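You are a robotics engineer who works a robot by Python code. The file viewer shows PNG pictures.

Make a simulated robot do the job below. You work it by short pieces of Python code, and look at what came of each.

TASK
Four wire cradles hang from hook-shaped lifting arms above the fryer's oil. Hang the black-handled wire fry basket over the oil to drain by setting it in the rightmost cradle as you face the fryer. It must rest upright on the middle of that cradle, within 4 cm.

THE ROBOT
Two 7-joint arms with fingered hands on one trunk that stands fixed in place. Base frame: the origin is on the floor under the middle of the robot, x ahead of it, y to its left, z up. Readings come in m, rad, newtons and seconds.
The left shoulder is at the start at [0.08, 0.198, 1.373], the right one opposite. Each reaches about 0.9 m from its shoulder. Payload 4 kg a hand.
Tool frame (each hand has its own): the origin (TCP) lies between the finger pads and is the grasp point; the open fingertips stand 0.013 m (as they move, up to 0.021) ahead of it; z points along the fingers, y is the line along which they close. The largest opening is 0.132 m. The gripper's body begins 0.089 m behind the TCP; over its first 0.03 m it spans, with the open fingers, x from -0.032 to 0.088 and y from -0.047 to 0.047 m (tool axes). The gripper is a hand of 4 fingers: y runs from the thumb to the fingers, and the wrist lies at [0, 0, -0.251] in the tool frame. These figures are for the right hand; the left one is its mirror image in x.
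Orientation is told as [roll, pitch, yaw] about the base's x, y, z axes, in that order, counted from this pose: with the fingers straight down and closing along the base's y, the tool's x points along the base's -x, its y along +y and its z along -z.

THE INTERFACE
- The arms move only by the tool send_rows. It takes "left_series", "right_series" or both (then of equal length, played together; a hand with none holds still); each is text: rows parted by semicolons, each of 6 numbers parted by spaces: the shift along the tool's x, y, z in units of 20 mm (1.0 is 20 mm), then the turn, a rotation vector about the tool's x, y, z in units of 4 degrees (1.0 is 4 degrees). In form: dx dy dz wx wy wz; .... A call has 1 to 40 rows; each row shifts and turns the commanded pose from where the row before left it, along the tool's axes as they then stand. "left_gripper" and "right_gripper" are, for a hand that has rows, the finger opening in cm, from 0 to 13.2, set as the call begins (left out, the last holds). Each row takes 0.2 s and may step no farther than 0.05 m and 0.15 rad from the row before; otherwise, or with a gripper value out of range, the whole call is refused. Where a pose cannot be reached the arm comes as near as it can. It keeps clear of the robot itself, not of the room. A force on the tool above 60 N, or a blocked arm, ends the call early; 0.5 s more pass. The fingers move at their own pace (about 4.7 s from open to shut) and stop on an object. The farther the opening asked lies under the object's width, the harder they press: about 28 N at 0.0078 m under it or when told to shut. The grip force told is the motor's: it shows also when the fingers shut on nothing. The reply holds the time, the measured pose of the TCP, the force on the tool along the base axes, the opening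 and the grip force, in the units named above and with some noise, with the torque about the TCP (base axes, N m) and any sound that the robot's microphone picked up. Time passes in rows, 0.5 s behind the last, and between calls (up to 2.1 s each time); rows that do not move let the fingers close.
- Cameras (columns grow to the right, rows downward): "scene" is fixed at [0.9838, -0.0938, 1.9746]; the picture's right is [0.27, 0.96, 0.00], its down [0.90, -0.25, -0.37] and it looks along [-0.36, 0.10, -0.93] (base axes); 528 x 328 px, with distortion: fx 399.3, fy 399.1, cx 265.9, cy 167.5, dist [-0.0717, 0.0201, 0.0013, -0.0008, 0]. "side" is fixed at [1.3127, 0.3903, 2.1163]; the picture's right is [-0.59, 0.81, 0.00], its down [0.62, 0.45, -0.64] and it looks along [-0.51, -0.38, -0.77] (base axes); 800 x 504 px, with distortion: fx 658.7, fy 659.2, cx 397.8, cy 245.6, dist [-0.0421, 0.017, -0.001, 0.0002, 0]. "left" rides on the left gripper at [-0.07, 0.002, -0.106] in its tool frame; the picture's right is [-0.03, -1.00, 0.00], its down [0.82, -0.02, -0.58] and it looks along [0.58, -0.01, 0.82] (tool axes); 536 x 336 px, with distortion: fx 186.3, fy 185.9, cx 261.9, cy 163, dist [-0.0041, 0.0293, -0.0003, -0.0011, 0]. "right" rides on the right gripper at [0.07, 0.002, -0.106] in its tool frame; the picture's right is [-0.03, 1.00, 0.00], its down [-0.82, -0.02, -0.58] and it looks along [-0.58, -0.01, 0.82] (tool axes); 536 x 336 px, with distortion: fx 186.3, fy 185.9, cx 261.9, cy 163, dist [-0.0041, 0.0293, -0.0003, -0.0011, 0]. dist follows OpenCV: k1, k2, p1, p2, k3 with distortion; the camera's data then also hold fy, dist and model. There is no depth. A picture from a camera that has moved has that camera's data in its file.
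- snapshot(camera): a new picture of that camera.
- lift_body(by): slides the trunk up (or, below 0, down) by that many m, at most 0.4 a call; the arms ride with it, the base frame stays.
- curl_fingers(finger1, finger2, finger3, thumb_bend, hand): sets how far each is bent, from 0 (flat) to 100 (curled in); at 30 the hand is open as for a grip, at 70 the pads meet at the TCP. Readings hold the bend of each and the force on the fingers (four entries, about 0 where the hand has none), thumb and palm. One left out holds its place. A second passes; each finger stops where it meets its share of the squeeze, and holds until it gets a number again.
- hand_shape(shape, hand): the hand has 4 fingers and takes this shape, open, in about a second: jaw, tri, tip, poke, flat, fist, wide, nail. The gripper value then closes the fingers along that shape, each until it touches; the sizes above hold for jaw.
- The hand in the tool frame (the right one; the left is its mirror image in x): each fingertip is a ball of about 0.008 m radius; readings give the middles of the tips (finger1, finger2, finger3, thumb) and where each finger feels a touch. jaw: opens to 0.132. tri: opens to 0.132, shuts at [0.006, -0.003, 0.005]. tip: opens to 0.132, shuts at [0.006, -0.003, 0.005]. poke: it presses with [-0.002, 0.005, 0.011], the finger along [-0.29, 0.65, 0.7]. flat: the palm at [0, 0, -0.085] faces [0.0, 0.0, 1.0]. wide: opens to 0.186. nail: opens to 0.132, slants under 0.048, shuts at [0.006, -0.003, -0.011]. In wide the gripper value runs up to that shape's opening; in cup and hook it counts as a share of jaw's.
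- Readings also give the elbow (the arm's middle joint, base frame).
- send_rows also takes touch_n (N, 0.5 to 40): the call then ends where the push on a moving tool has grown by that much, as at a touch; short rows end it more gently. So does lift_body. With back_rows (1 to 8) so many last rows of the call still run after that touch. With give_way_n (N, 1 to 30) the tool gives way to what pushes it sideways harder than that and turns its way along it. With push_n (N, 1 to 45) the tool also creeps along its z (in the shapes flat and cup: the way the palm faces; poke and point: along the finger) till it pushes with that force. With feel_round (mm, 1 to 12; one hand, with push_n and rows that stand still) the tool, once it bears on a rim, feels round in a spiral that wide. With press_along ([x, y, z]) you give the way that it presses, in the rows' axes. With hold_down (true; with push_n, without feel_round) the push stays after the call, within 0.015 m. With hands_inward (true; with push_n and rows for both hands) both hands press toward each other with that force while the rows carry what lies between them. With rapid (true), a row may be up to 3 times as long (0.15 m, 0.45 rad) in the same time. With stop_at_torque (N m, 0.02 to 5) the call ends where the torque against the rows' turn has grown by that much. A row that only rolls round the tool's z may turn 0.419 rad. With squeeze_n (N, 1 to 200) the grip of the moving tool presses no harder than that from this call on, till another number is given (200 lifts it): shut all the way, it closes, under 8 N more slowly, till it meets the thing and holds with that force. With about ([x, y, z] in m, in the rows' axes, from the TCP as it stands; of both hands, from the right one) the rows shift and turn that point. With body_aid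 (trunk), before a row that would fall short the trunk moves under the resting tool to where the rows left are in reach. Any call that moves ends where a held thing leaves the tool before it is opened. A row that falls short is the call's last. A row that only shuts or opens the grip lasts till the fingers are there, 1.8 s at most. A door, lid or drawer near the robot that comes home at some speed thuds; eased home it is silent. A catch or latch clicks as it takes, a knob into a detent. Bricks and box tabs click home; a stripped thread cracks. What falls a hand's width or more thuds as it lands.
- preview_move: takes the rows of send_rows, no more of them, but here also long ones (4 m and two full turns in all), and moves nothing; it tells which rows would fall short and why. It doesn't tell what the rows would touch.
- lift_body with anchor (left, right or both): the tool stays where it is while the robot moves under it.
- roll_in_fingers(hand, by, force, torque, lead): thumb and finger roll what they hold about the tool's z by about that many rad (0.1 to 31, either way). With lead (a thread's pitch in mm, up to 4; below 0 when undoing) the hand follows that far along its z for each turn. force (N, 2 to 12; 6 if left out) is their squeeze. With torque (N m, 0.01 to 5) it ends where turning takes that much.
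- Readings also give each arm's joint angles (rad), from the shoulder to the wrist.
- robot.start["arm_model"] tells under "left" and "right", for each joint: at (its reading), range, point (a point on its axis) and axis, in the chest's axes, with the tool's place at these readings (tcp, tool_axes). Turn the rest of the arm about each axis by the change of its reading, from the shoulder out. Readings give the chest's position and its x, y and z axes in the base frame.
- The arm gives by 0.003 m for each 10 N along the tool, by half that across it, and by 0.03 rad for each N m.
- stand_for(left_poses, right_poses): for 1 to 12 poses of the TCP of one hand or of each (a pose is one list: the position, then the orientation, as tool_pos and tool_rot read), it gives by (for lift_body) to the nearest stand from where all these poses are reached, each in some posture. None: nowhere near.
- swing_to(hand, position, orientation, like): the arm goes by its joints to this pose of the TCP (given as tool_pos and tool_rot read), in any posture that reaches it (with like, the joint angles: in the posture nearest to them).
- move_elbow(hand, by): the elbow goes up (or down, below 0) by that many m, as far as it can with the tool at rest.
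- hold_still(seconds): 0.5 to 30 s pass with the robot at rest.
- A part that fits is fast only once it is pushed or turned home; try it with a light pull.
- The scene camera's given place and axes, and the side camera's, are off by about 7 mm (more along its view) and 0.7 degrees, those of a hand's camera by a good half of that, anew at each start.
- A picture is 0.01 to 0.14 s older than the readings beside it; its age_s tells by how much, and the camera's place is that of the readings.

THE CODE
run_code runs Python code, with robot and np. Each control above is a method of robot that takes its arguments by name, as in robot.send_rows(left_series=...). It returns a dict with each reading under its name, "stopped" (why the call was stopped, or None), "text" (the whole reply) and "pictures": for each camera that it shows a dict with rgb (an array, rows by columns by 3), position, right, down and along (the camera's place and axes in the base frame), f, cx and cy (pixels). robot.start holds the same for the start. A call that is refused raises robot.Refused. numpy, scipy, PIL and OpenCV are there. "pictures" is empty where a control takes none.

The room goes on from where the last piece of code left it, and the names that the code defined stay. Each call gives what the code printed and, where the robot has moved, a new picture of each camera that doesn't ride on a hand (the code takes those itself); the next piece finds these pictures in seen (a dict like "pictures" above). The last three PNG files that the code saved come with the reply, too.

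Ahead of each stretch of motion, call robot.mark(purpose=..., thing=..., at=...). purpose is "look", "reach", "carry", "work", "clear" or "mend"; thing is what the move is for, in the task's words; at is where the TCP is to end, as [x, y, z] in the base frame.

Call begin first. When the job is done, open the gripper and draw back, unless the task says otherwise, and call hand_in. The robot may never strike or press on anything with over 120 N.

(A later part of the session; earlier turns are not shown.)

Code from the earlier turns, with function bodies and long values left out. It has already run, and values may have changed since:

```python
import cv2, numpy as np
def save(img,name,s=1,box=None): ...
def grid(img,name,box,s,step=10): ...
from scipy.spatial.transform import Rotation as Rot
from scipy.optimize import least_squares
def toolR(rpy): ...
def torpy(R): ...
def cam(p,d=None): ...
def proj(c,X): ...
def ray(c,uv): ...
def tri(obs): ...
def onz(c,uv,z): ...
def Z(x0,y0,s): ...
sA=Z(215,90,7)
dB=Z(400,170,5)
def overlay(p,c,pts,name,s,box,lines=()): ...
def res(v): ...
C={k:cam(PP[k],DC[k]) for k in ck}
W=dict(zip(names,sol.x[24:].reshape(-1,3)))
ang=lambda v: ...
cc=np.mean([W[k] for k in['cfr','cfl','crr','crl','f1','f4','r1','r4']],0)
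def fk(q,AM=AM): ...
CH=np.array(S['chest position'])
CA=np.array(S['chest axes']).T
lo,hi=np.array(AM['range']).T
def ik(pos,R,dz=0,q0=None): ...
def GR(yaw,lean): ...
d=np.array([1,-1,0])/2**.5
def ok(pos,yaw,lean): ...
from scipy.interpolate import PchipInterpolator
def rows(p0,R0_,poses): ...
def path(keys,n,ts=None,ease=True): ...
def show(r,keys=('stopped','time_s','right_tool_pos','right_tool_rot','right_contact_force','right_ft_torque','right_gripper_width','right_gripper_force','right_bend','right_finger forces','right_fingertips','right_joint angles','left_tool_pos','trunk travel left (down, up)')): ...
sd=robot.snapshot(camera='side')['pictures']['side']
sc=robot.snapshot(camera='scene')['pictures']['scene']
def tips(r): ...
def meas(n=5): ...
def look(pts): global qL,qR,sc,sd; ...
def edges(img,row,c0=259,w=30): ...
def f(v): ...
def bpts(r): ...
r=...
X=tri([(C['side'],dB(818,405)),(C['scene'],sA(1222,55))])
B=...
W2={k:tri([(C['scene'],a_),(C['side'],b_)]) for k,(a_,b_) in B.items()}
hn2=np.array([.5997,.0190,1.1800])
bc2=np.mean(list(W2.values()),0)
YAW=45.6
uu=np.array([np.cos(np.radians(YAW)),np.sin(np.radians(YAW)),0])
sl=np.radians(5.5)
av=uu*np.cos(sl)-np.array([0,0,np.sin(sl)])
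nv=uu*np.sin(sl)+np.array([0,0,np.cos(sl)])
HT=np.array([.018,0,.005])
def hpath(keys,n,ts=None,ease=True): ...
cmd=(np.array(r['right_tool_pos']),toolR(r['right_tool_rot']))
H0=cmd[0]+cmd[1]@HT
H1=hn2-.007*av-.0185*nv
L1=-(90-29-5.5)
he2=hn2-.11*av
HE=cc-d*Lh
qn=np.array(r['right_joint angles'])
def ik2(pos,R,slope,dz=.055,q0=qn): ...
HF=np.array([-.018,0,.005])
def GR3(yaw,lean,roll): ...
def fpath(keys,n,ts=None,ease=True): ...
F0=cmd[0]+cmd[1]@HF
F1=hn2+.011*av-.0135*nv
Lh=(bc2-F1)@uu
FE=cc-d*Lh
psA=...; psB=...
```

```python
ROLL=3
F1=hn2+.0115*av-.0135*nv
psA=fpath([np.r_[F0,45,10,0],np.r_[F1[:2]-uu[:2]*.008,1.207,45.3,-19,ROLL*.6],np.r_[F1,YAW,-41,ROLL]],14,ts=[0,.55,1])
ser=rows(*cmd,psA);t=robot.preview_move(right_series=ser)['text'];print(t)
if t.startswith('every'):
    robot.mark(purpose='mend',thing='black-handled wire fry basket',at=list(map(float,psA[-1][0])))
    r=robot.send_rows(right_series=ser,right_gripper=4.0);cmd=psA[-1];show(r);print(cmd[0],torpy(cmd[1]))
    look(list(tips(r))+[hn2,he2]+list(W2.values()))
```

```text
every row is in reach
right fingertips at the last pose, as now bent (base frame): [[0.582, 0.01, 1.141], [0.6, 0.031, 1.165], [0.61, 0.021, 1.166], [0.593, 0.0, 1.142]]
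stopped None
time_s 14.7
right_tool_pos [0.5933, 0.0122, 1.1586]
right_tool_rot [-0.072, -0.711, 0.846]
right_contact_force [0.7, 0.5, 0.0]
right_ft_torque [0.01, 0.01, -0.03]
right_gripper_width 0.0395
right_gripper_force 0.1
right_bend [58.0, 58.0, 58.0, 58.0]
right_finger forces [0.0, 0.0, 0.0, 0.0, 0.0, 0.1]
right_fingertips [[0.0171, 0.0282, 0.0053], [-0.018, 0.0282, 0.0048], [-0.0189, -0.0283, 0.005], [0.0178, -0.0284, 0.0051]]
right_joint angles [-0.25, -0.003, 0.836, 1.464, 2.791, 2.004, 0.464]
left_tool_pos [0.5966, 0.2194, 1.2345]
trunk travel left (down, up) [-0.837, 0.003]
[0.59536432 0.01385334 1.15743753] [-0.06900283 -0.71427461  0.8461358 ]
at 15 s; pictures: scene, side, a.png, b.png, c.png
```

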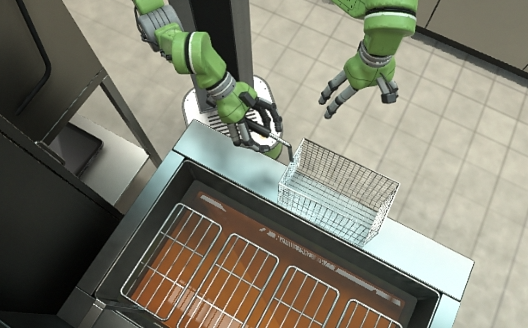

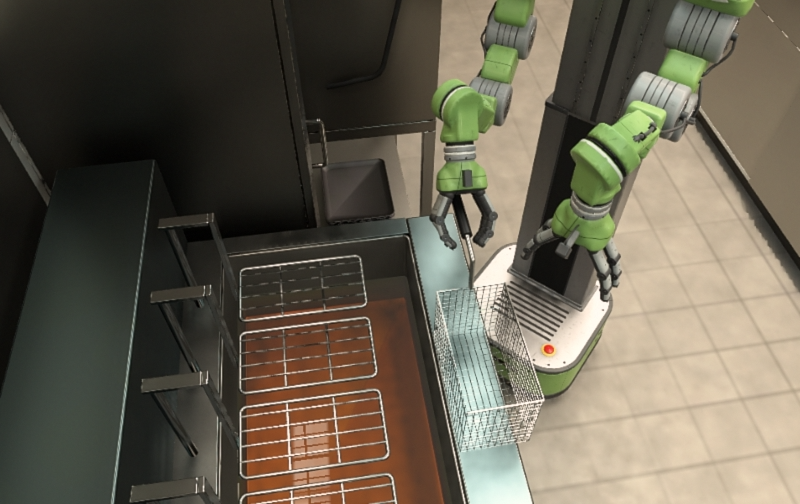

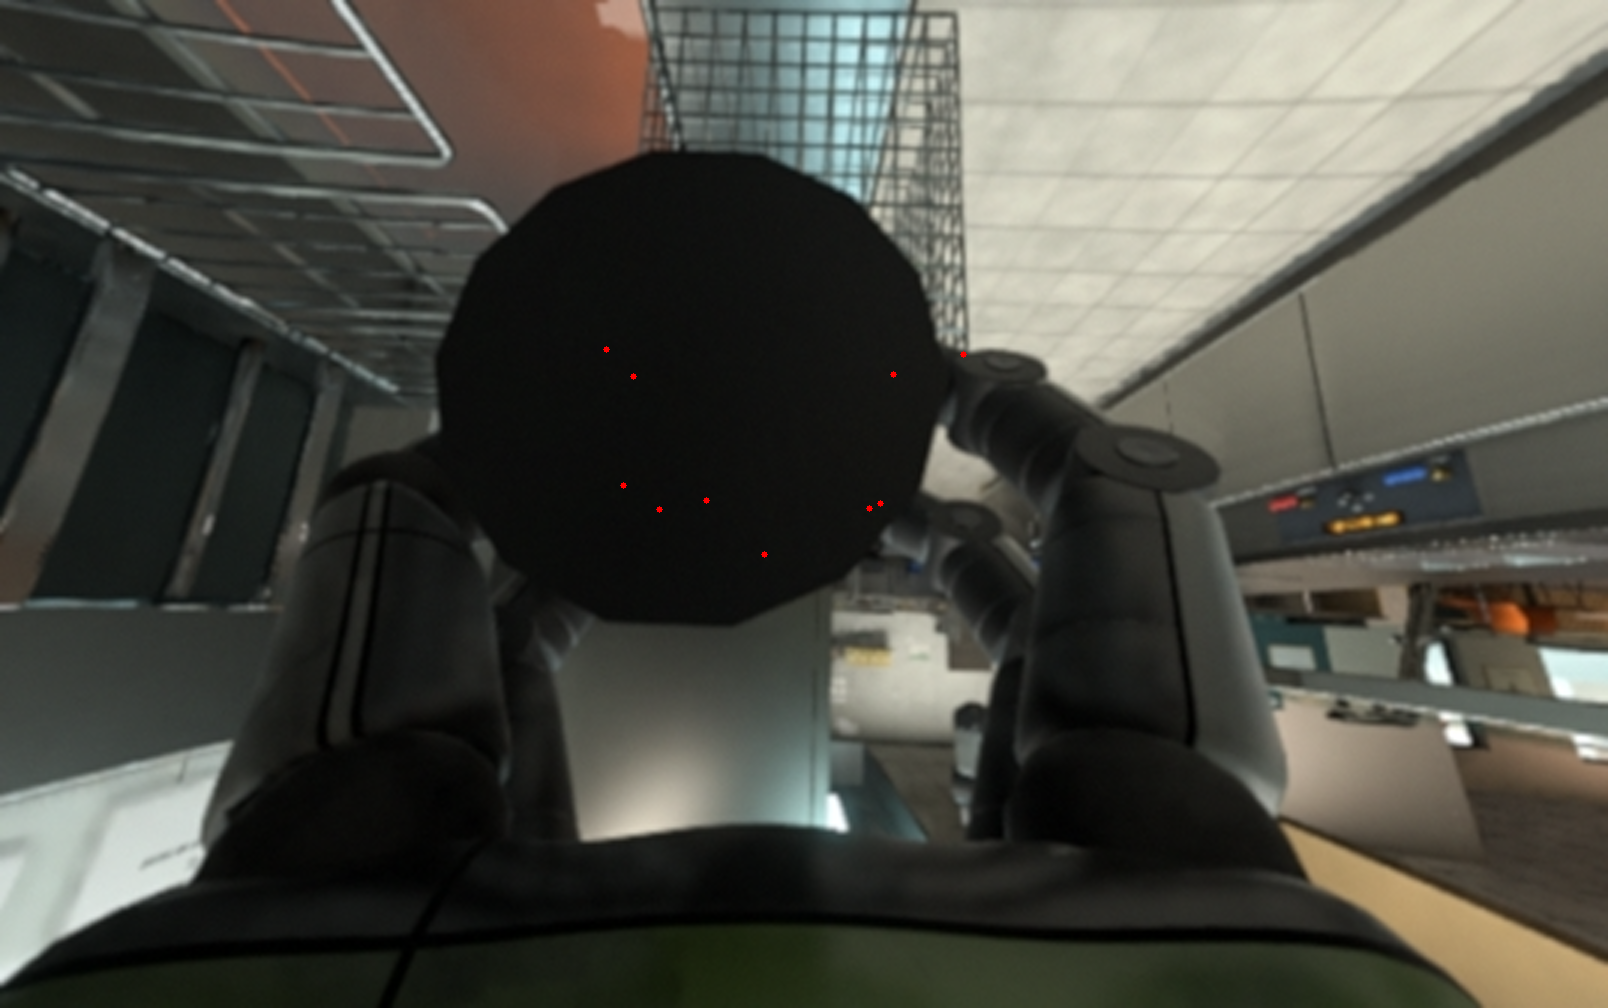

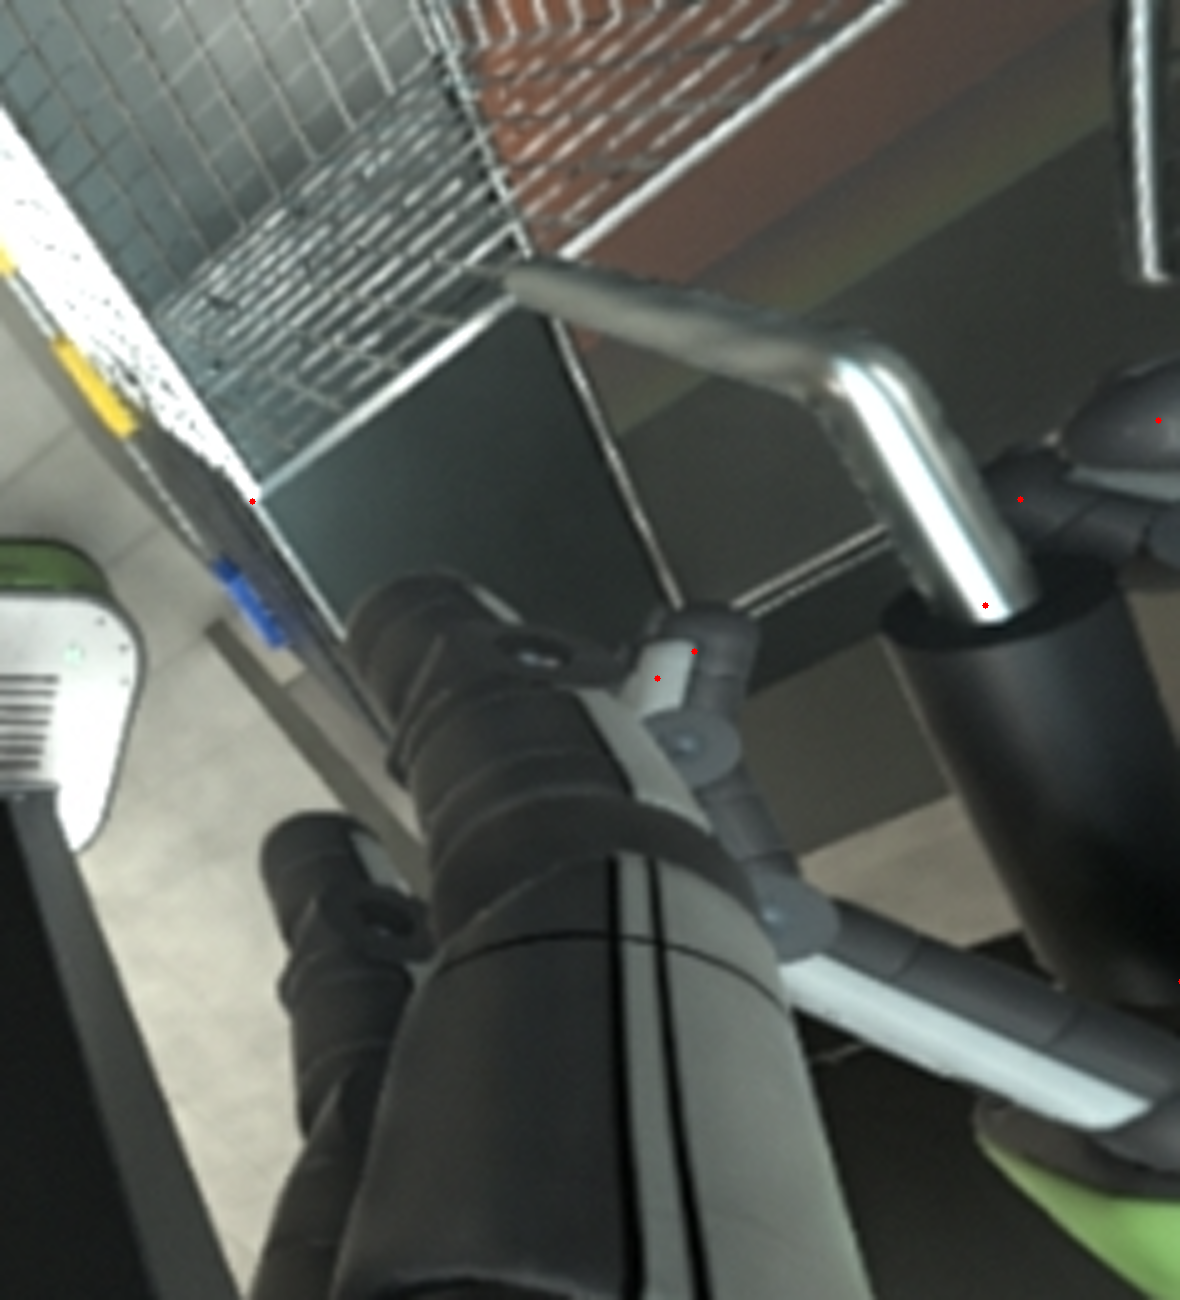

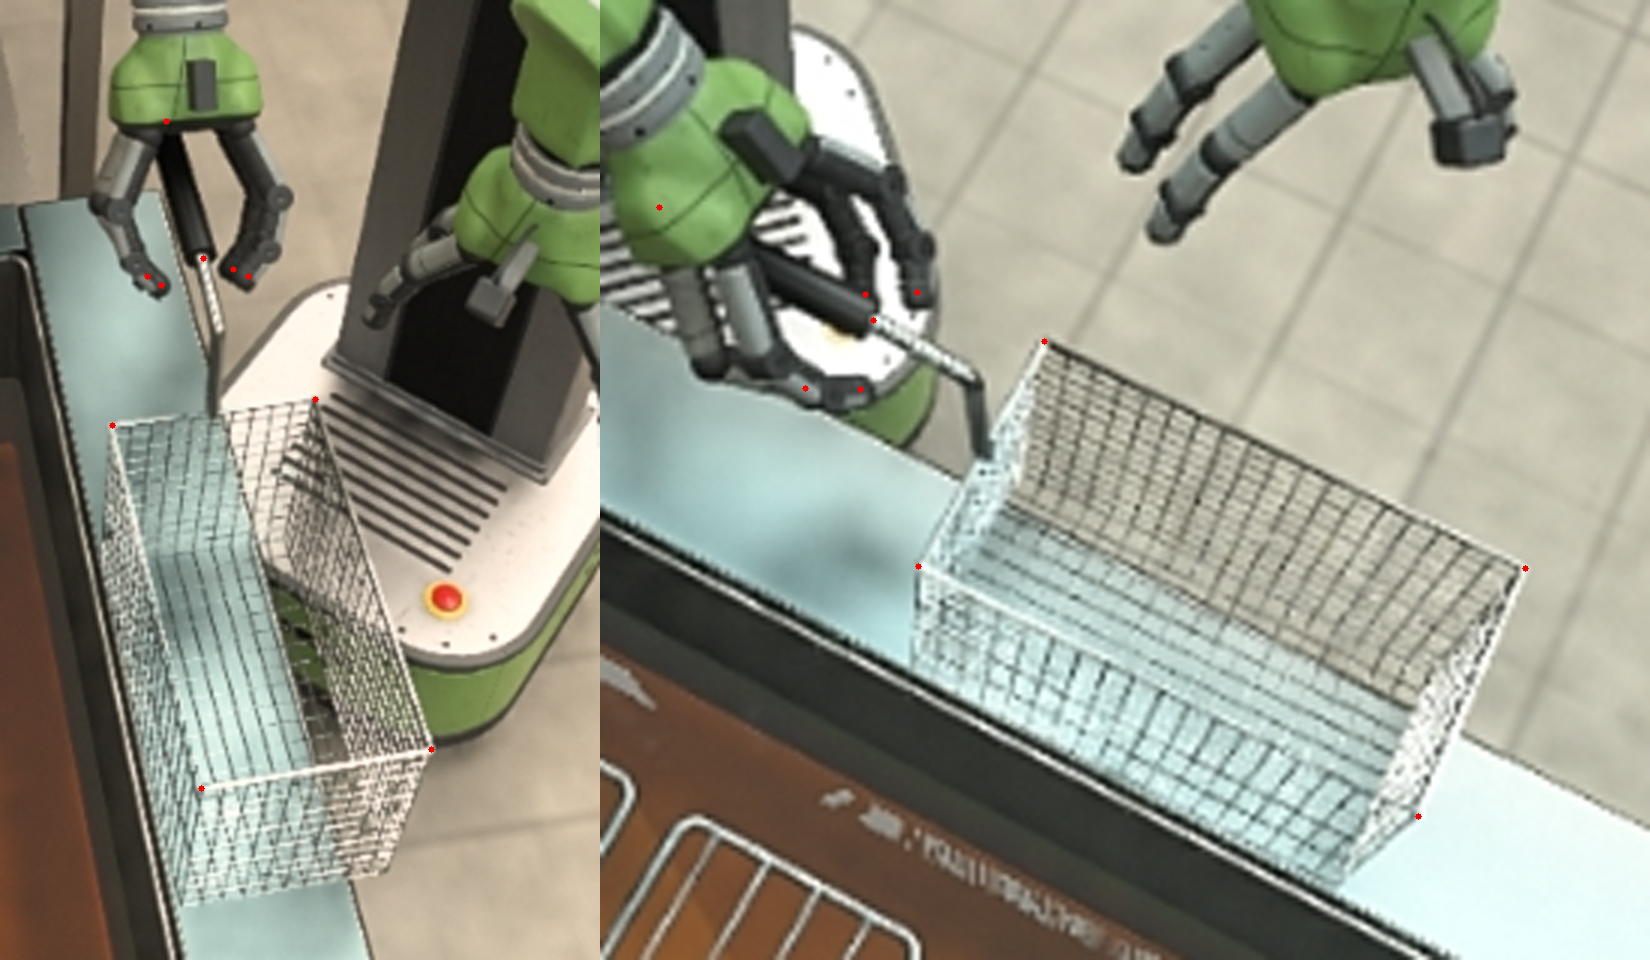

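```python
F2=F1+uu*.002-[0,0,.001]
ps=fpath([np.r_[F1,YAW,-41,ROLL],np.r_[F2,YAW,-43,ROLL],np.r_[F2,YAW,-47,ROLL]],9,ts=[0,.3,1])
ser=rows(*cmd,ps);t=robot.preview_move(right_series=ser)['text'];print(t)
if t.startswith('every'):
    robot.mark(purpose='mend',thing='black-handled wire fry basket',at=list(map(float,ps[-1][0])))
    r=robot.send_rows(right_series=ser,right_gripper=0);cmd=ps[-1];show(r);print(r.get('right_touch'),cmd[0],torpy(cmd[1]))
    look(list(tips(r))+[hn2,he2]+list(W2.values()))
    for up,l_ in [(.02,-49),(.03,-50),(.03,-52),(.05,-52),(.05,-54),(.07,-54),(.07,-56)]:
        print(up,l_,robot.preview_move(right_series=rows(*cmd,fpath([np.r_[F2,YAW,-47,ROLL],np.r_[F2+[0,0,up],YAW,l_,ROLL]],8)))['text'].split('\n')[0][:160])
```

```text
every row is in reach
right fingertips at the last pose, as now bent (base frame): [[0.571, 0.028, 1.136], [0.587, 0.047, 1.162], [0.627, 0.008, 1.165], [0.611, -0.011, 1.138]]
stopped None
time_s 17.7
right_tool_pos [0.5966, 0.0154, 1.1547]
right_tool_rot [-0.074, -0.814, 0.853]
right_contact_force [0.5, 0.4, -0.5]
right_ft_torque [0.02, -0.01, 0.03]
right_gripper_width 0.0
right_gripper_force 3.0
right_bend [70.0, 71.0, 70.0, 70.0]
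right_finger forces [0.0, 0.0, 0.1, 0.1, 0.0, 0.0]
right_fingertips [[0.018, 0.0085, 0.0043], [-0.0178, 0.0048, 0.0056], [-0.0187, -0.0067, 0.005], [0.0185, -0.0049, 0.0042]]
right_joint angles [-0.227, 0.29, 0.159, 1.939, 2.855, 2.002, 0.485]
left_tool_pos [0.5966, 0.2195, 1.2344]
trunk travel left (down, up) [-0.837, 0.003]
None [0.59747675 0.01588918 1.15472088] [-0.07633037 -0.8187192   0.8566856 ]
0.02 -49 every row is in reach
0.03 -50 every row is in reach
0.03 -52 every row is in reach
0.05 -52 right hand would fall short: row 7 (row 7: joint 5 at its end (1 is at the shoulder); short by 0.004 m and 0.017 rad; another posture of the arm reaches the las
0.05 -54 every row is in reach
0.07 -54 right hand would fall short: row 5 (row 5: joint 5 at its end (1 is at the shoulder); short by 0.007 m and 0.017 rad; another posture of the arm reaches the las
0.07 -56 right hand would fall short: row 5 (row 5: joint 3, 5 at its end (1 is at the shoulder); short by 0.009 m and 0.035 rad; another posture of the arm reaches the
at 18 s; pictures: scene, side, a.png, b.png, c.png
```

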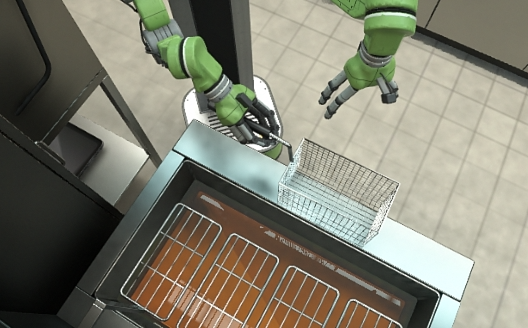

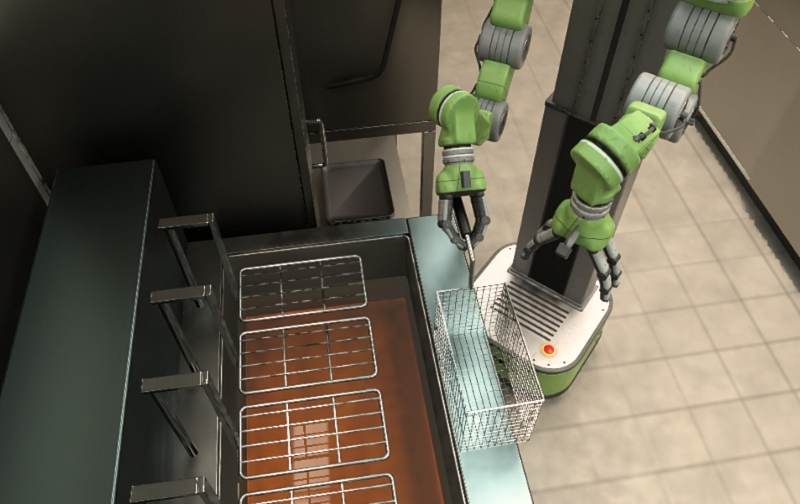

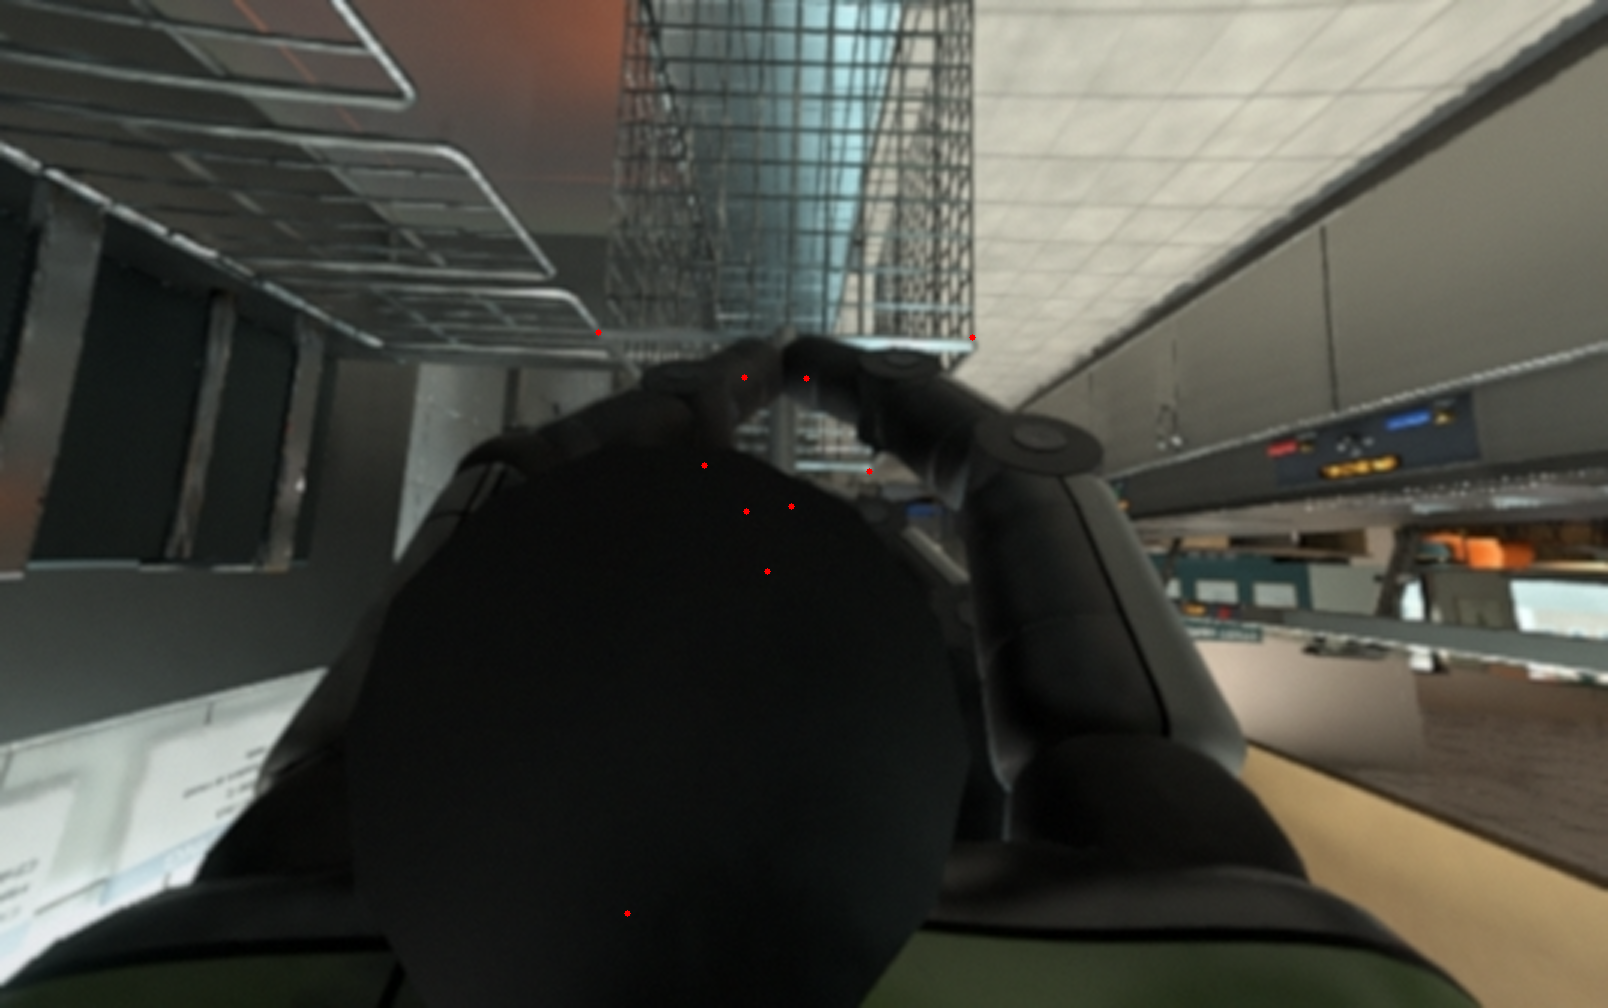

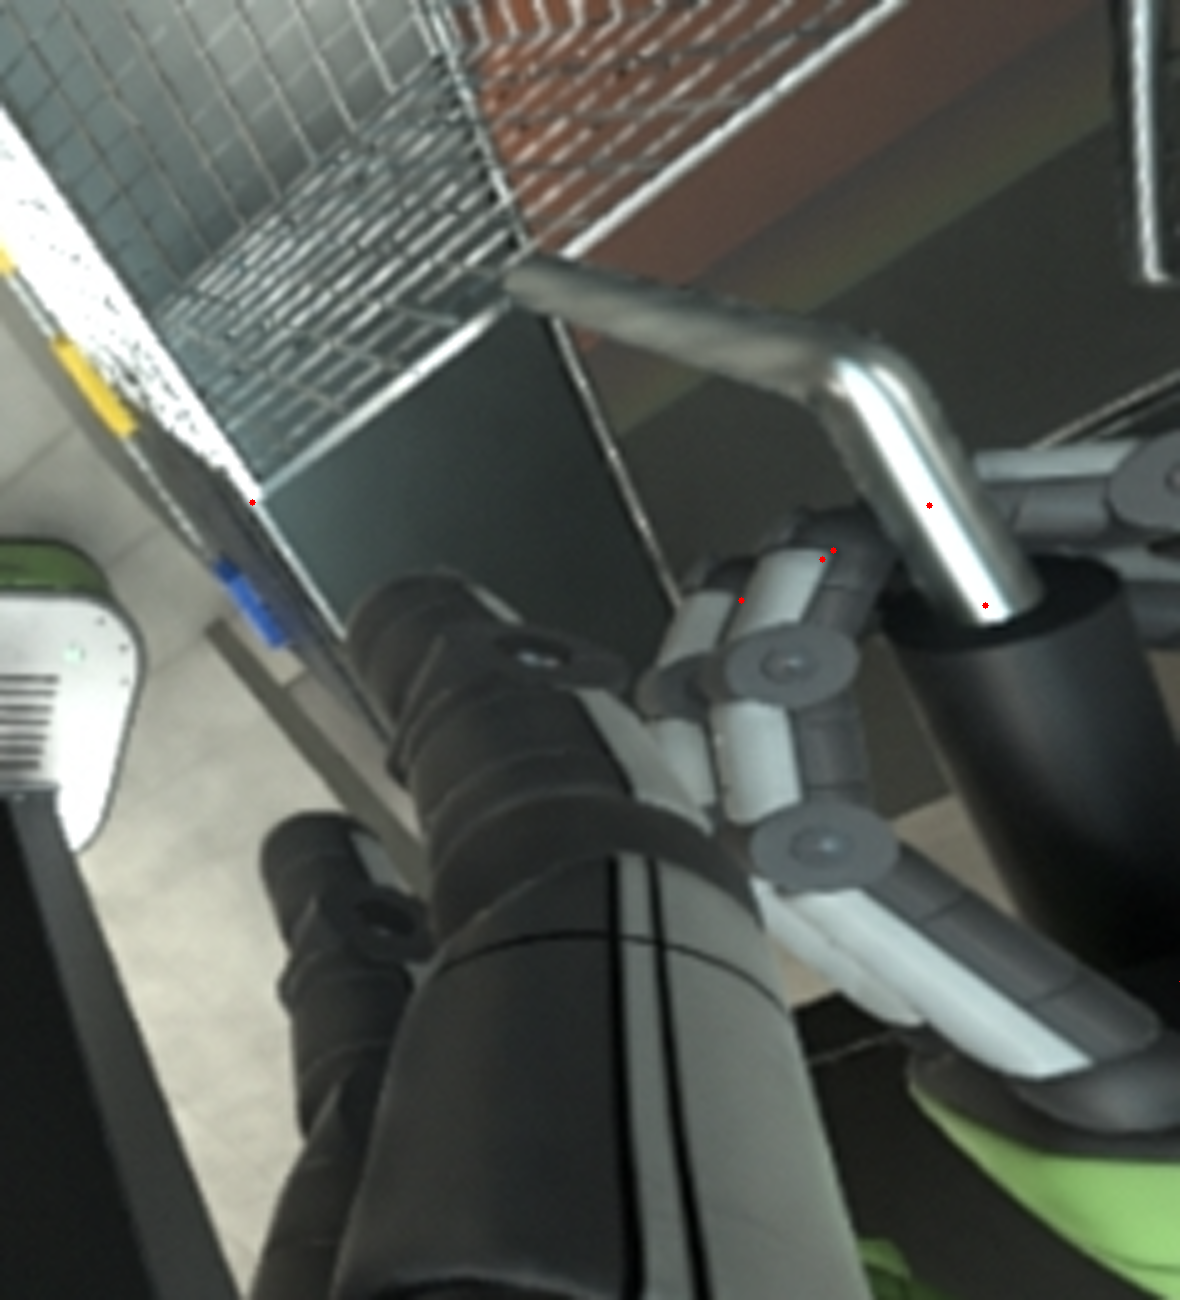

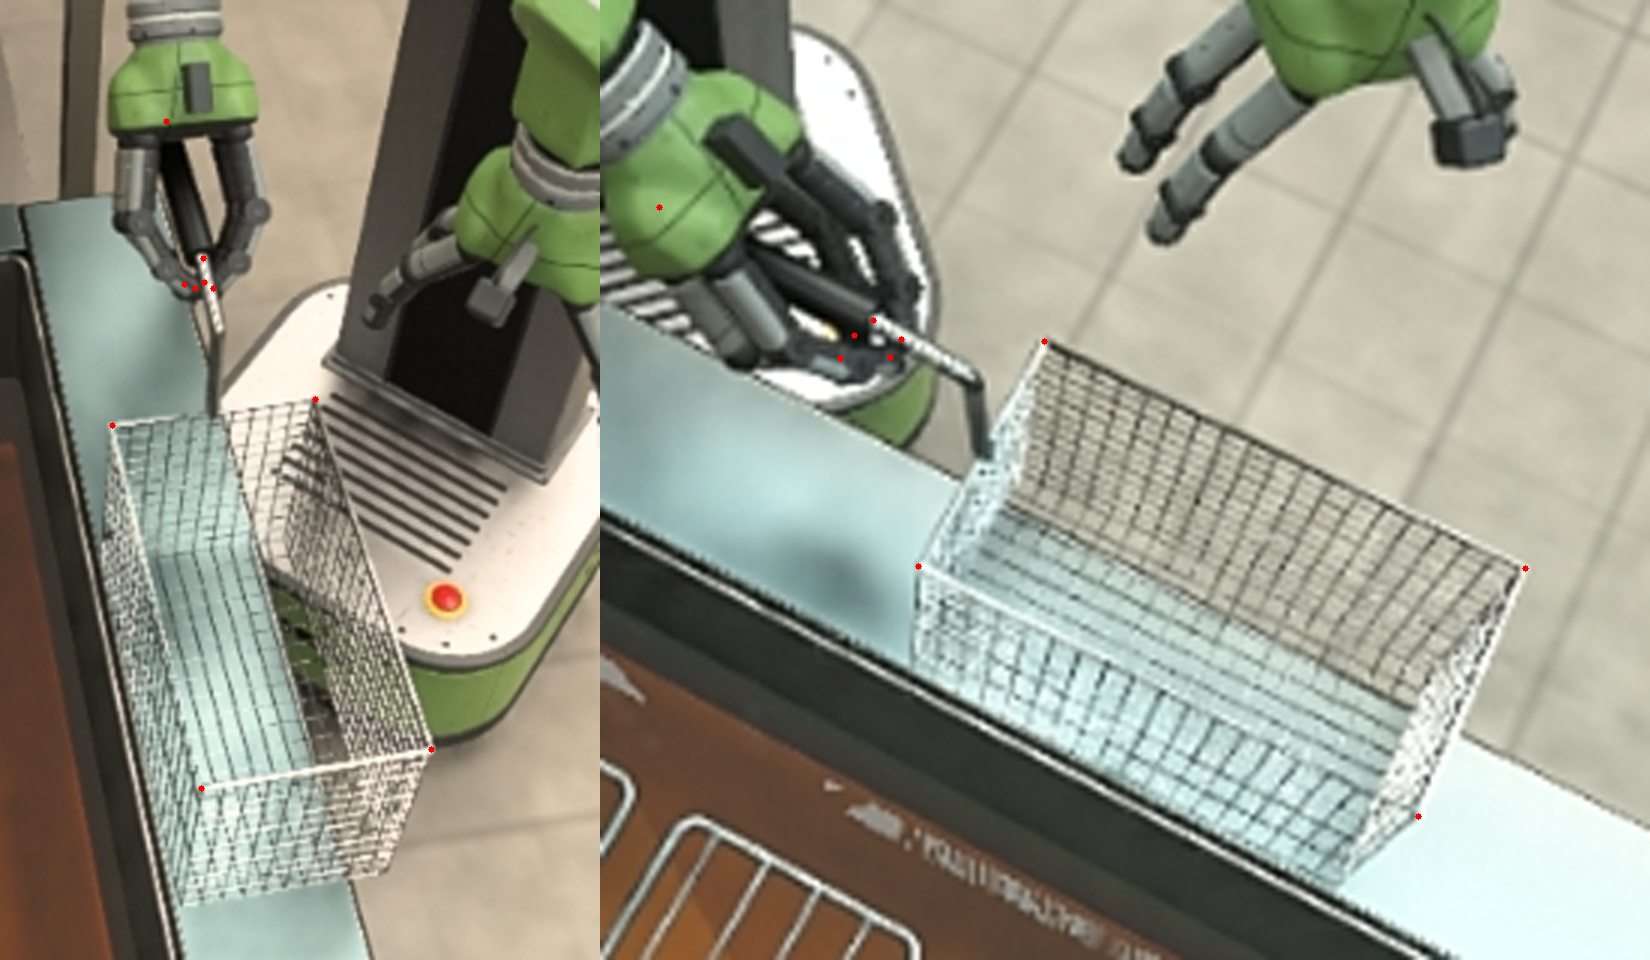

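```python
robot.mark(purpose='mend',thing='black-handled wire fry basket',at=list(map(float,cmd[0])))
r=robot.curl_fingers(finger2=85,finger3=85,hand='right');show(r);print(r.get('right_touch'))
look(list(tips(r))+[hn2,he2]+list(W2.values()))
```

```text
stopped None
time_s 19.0
right_tool_pos [0.5964, 0.0173, 1.1524]
right_tool_rot [-0.073, -0.812, 0.855]
right_contact_force [-0.7, 0.9, -3.1]
right_ft_torque [-0.07, 0.02, 0.0]
right_gripper_width 0.0
right_gripper_force 0.1
right_bend [70.0, 73.0, 72.0, 70.0]
right_finger forces [0.1, 0.0, 0.0, 0.0, 0.0, 0.0]
right_fingertips [[0.018, 0.0085, 0.0043], [-0.0181, 0.0038, 0.0011], [-0.0183, -0.0039, 0.0005], [0.0185, -0.0049, 0.0042]]
right_joint angles [-0.229, 0.29, 0.159, 1.937, 2.854, 2.0, 0.487]
left_tool_pos [0.5971, 0.2198, 1.2341]
trunk travel left (down, up) [-0.836, 0.004]
None
at 19 s; pictures: scene, side, a.png, b.png, c.png
```

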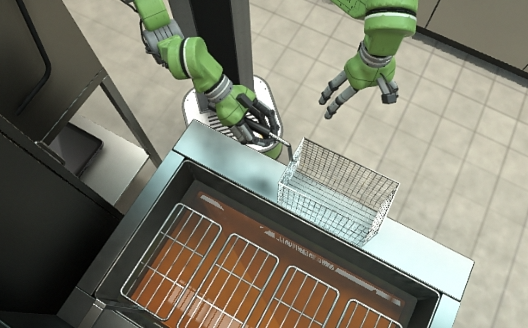

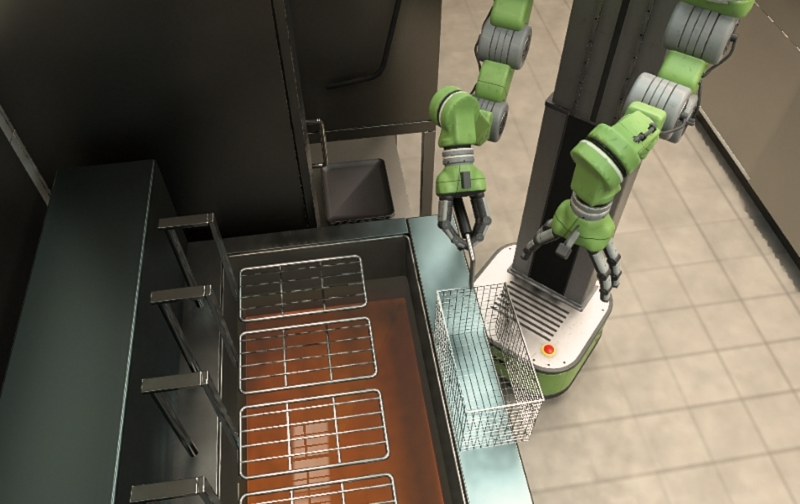

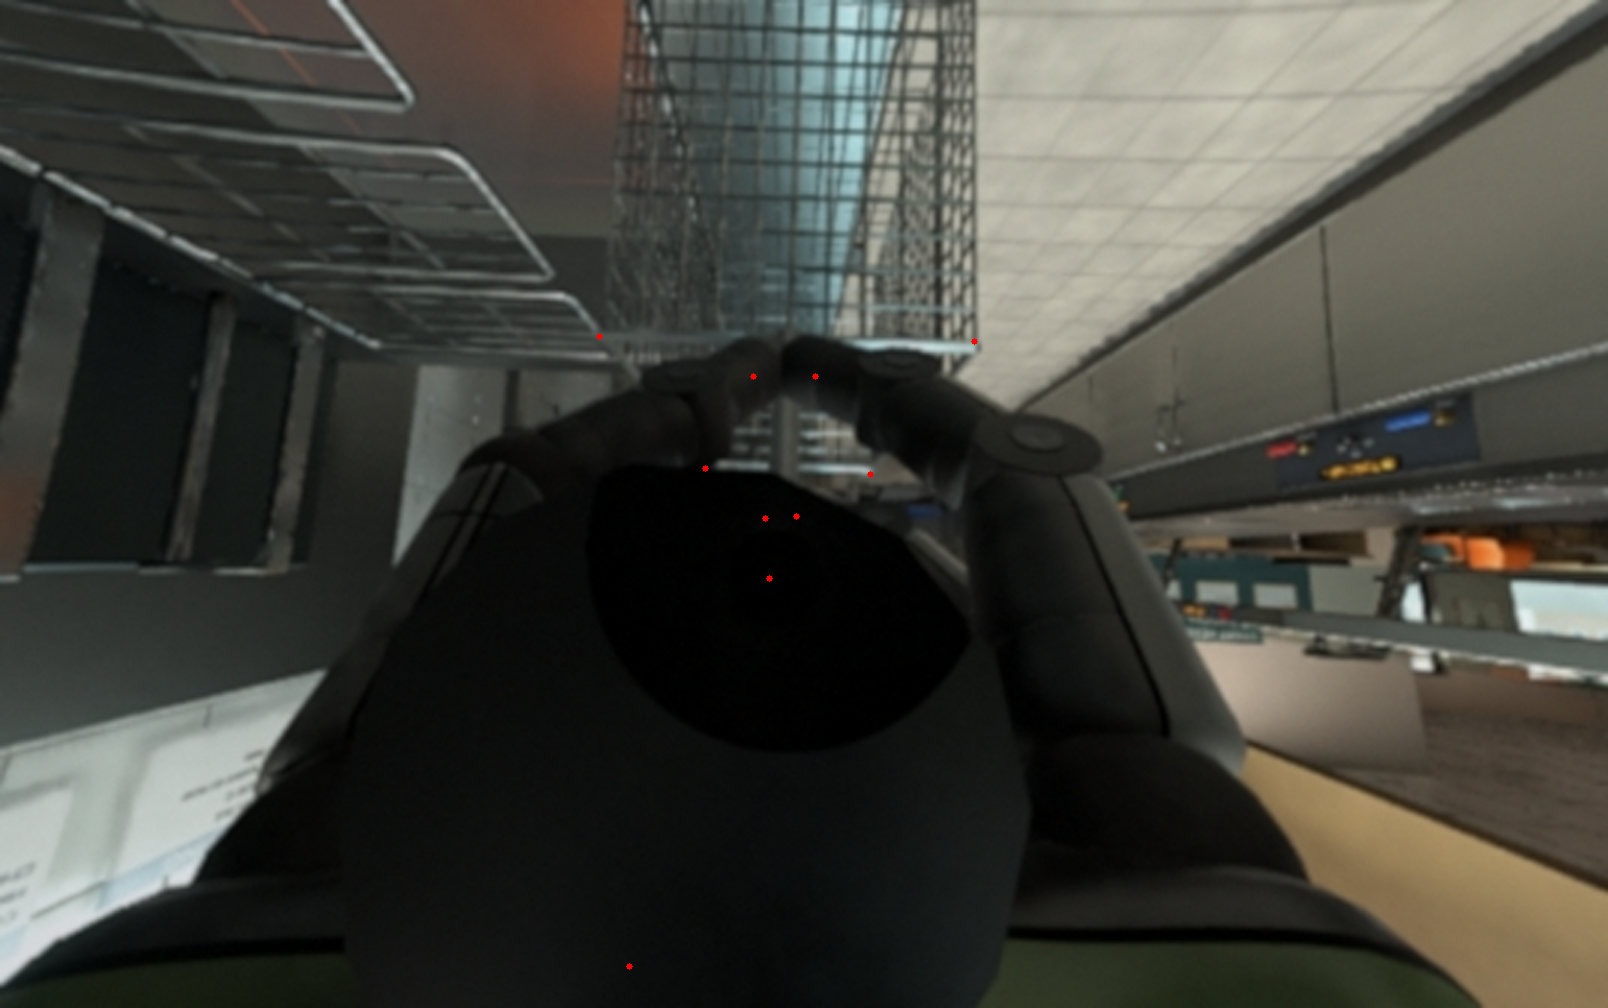

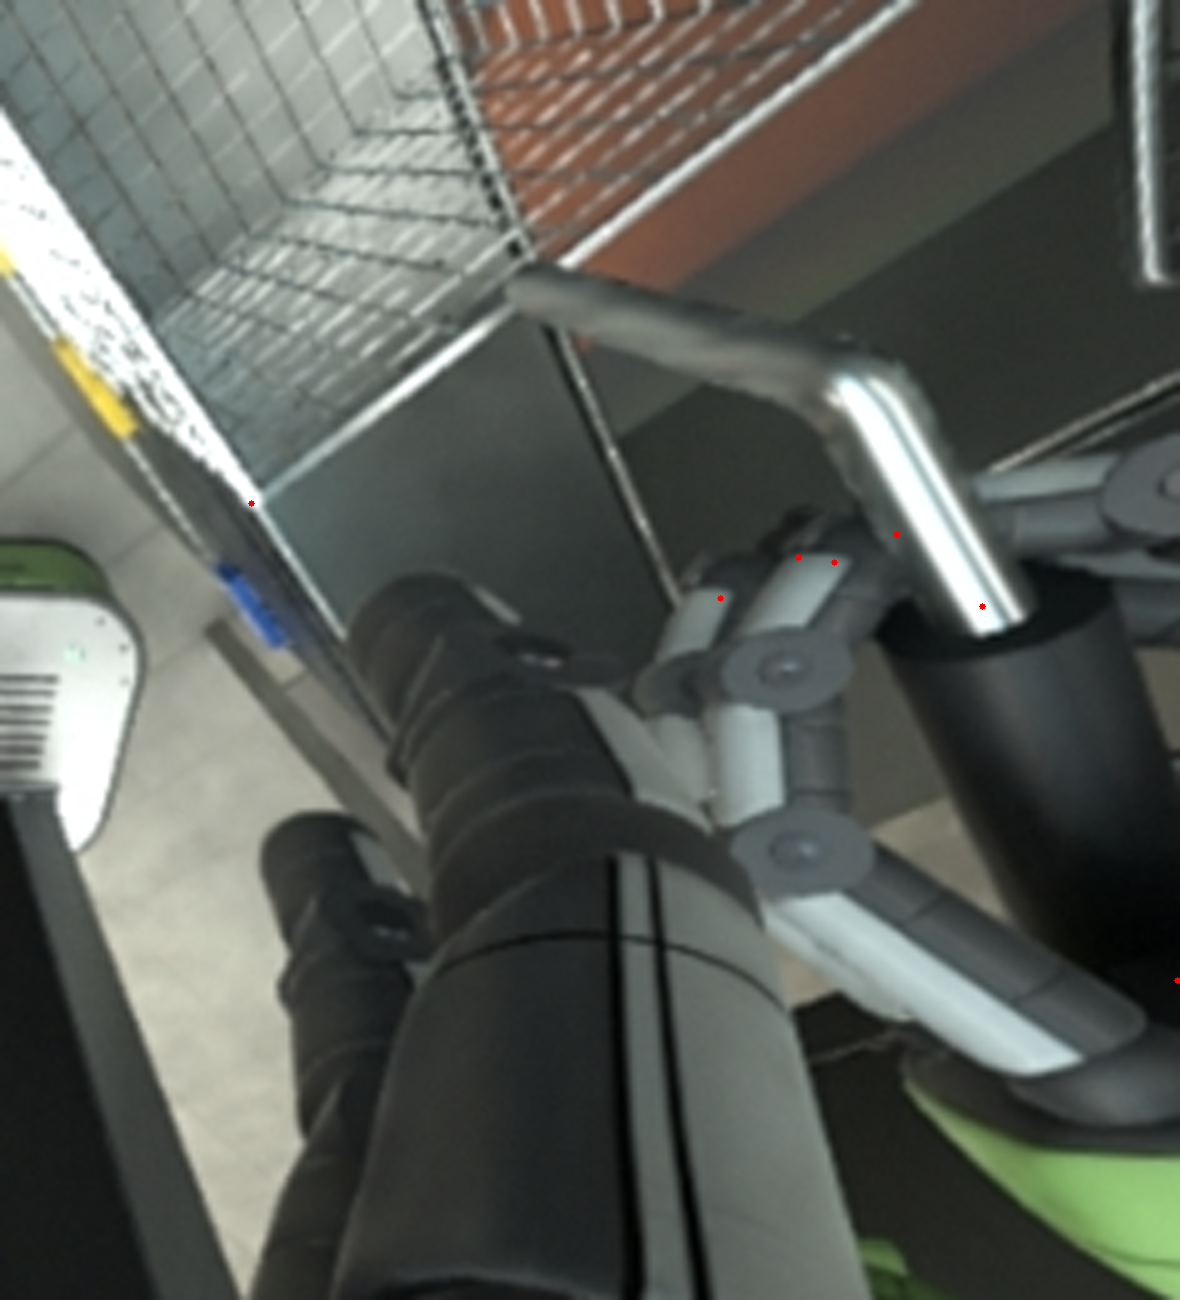

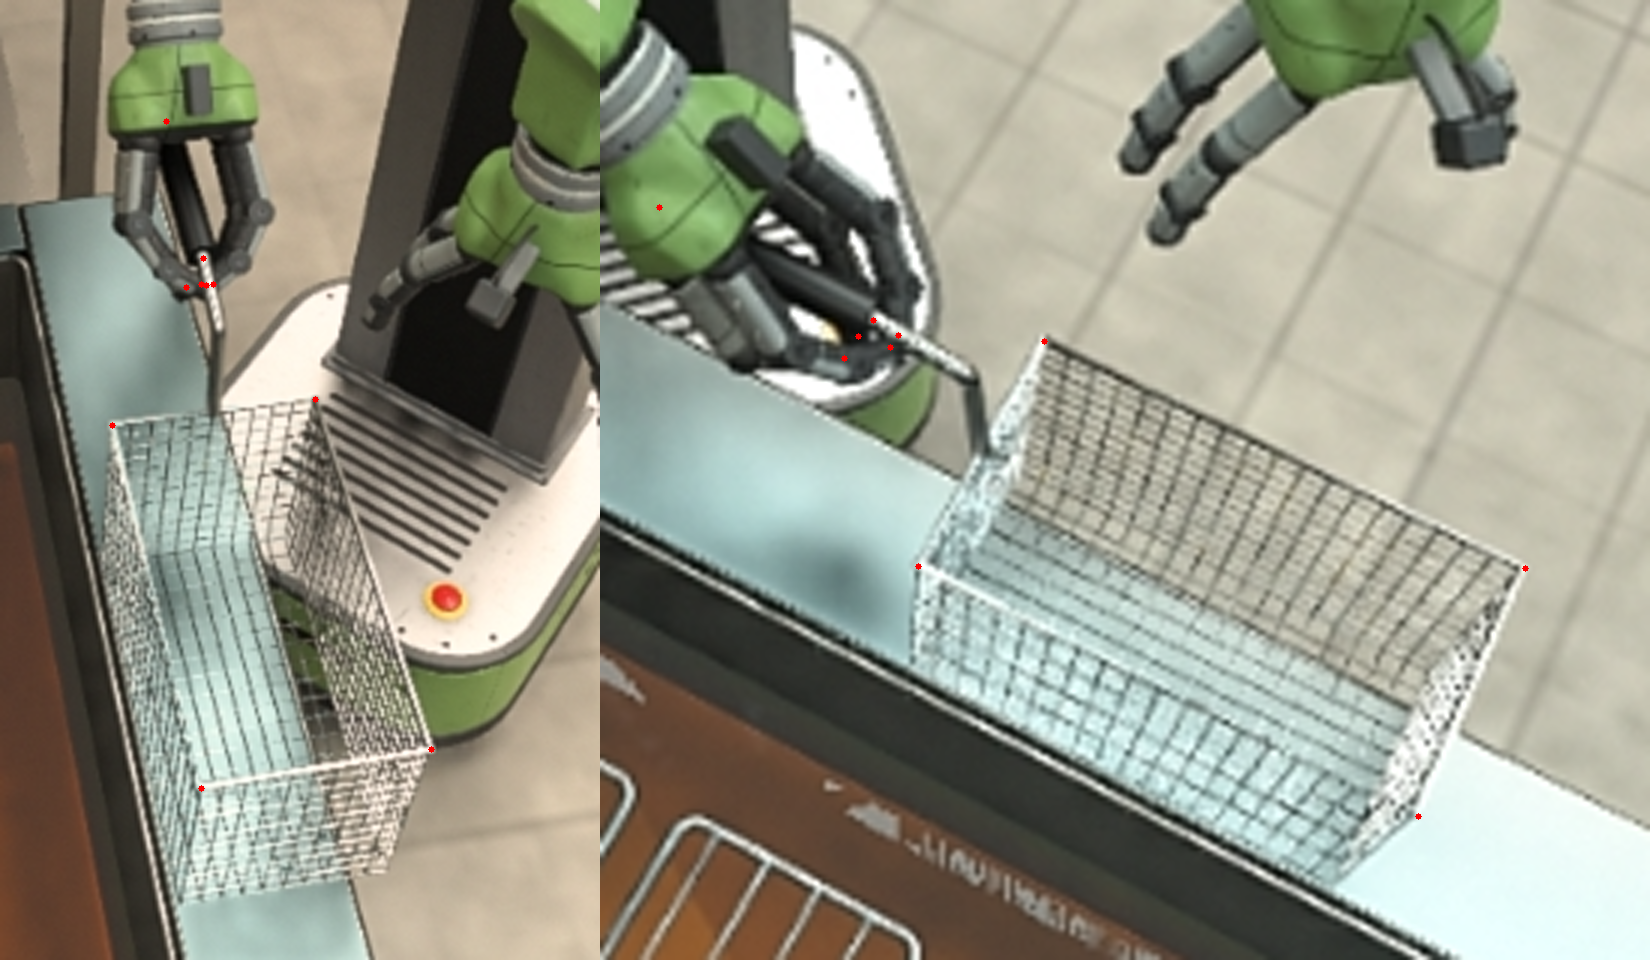

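```python
F3=F2+[0,0,.03]
ps=fpath([np.r_[F2,YAW,-47,ROLL],np.r_[F3,YAW,-50.5,ROLL]],8);ps+=[ps[-1]]*2
ser=rows(*cmd,ps);t=robot.preview_move(right_series=ser)['text'];print(t)
if t.startswith('every'):
    robot.mark(purpose='carry',thing='black-handled wire fry basket',at=list(map(float,ps[-1][0])))
    r=robot.send_rows(right_series=ser);cmd=ps[-1];show(r);print(r.get('right_mean force'),r.get('right_touch'),cmd[0],torpy(cmd[1]))
    look([x+[0,0,.03] for x in [hn2,he2]+list(W2.values())])
    save(sd['rgb'],'a.png',5,(400,170,600,470));save(sc['rgb'],'c.png',7,(215,90,425,260))
```

```text
every row is in reach
right fingertips at the last pose, as now bent (base frame): [[0.586, 0.016, 1.165], [0.602, 0.028, 1.196], [0.608, 0.023, 1.196], [0.596, 0.007, 1.166]]
stopped None
time_s 21.5
right_tool_pos [0.5975, 0.0166, 1.1797]
right_tool_rot [-0.08, -0.845, 0.86]
right_contact_force [0.1, 0.0, -6.0]
right_ft_torque [-0.65, 0.64, 0.04]
right_gripper_width 0.0
right_gripper_force 10.9
right_bend [70.0, 72.0, 73.0, 70.0]
right_finger forces [0.1, 13.6, 0.0, 0.0, 0.0, 8.0]
right_fingertips [[0.018, 0.0085, 0.0043], [-0.0181, 0.0056, 0.0006], [-0.0183, -0.0039, 0.0005], [0.0185, -0.0049, 0.0042]]
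right_joint angles [-0.223, 0.415, -0.016, 2.072, 2.827, 2.08, 0.471]
left_tool_pos [0.6002, 0.2195, 1.2328]
trunk travel left (down, up) [-0.836, 0.004]
[0.19, -0.14, -5.66] [None, [-0.0208, 0.0034, -0.0003], None, None] [0.59794755 0.01630336 1.18376762] [-0.08181562 -0.8796152   0.86398874]
at 22 s; pictures: scene, side, b.png, a.png, c.png
```

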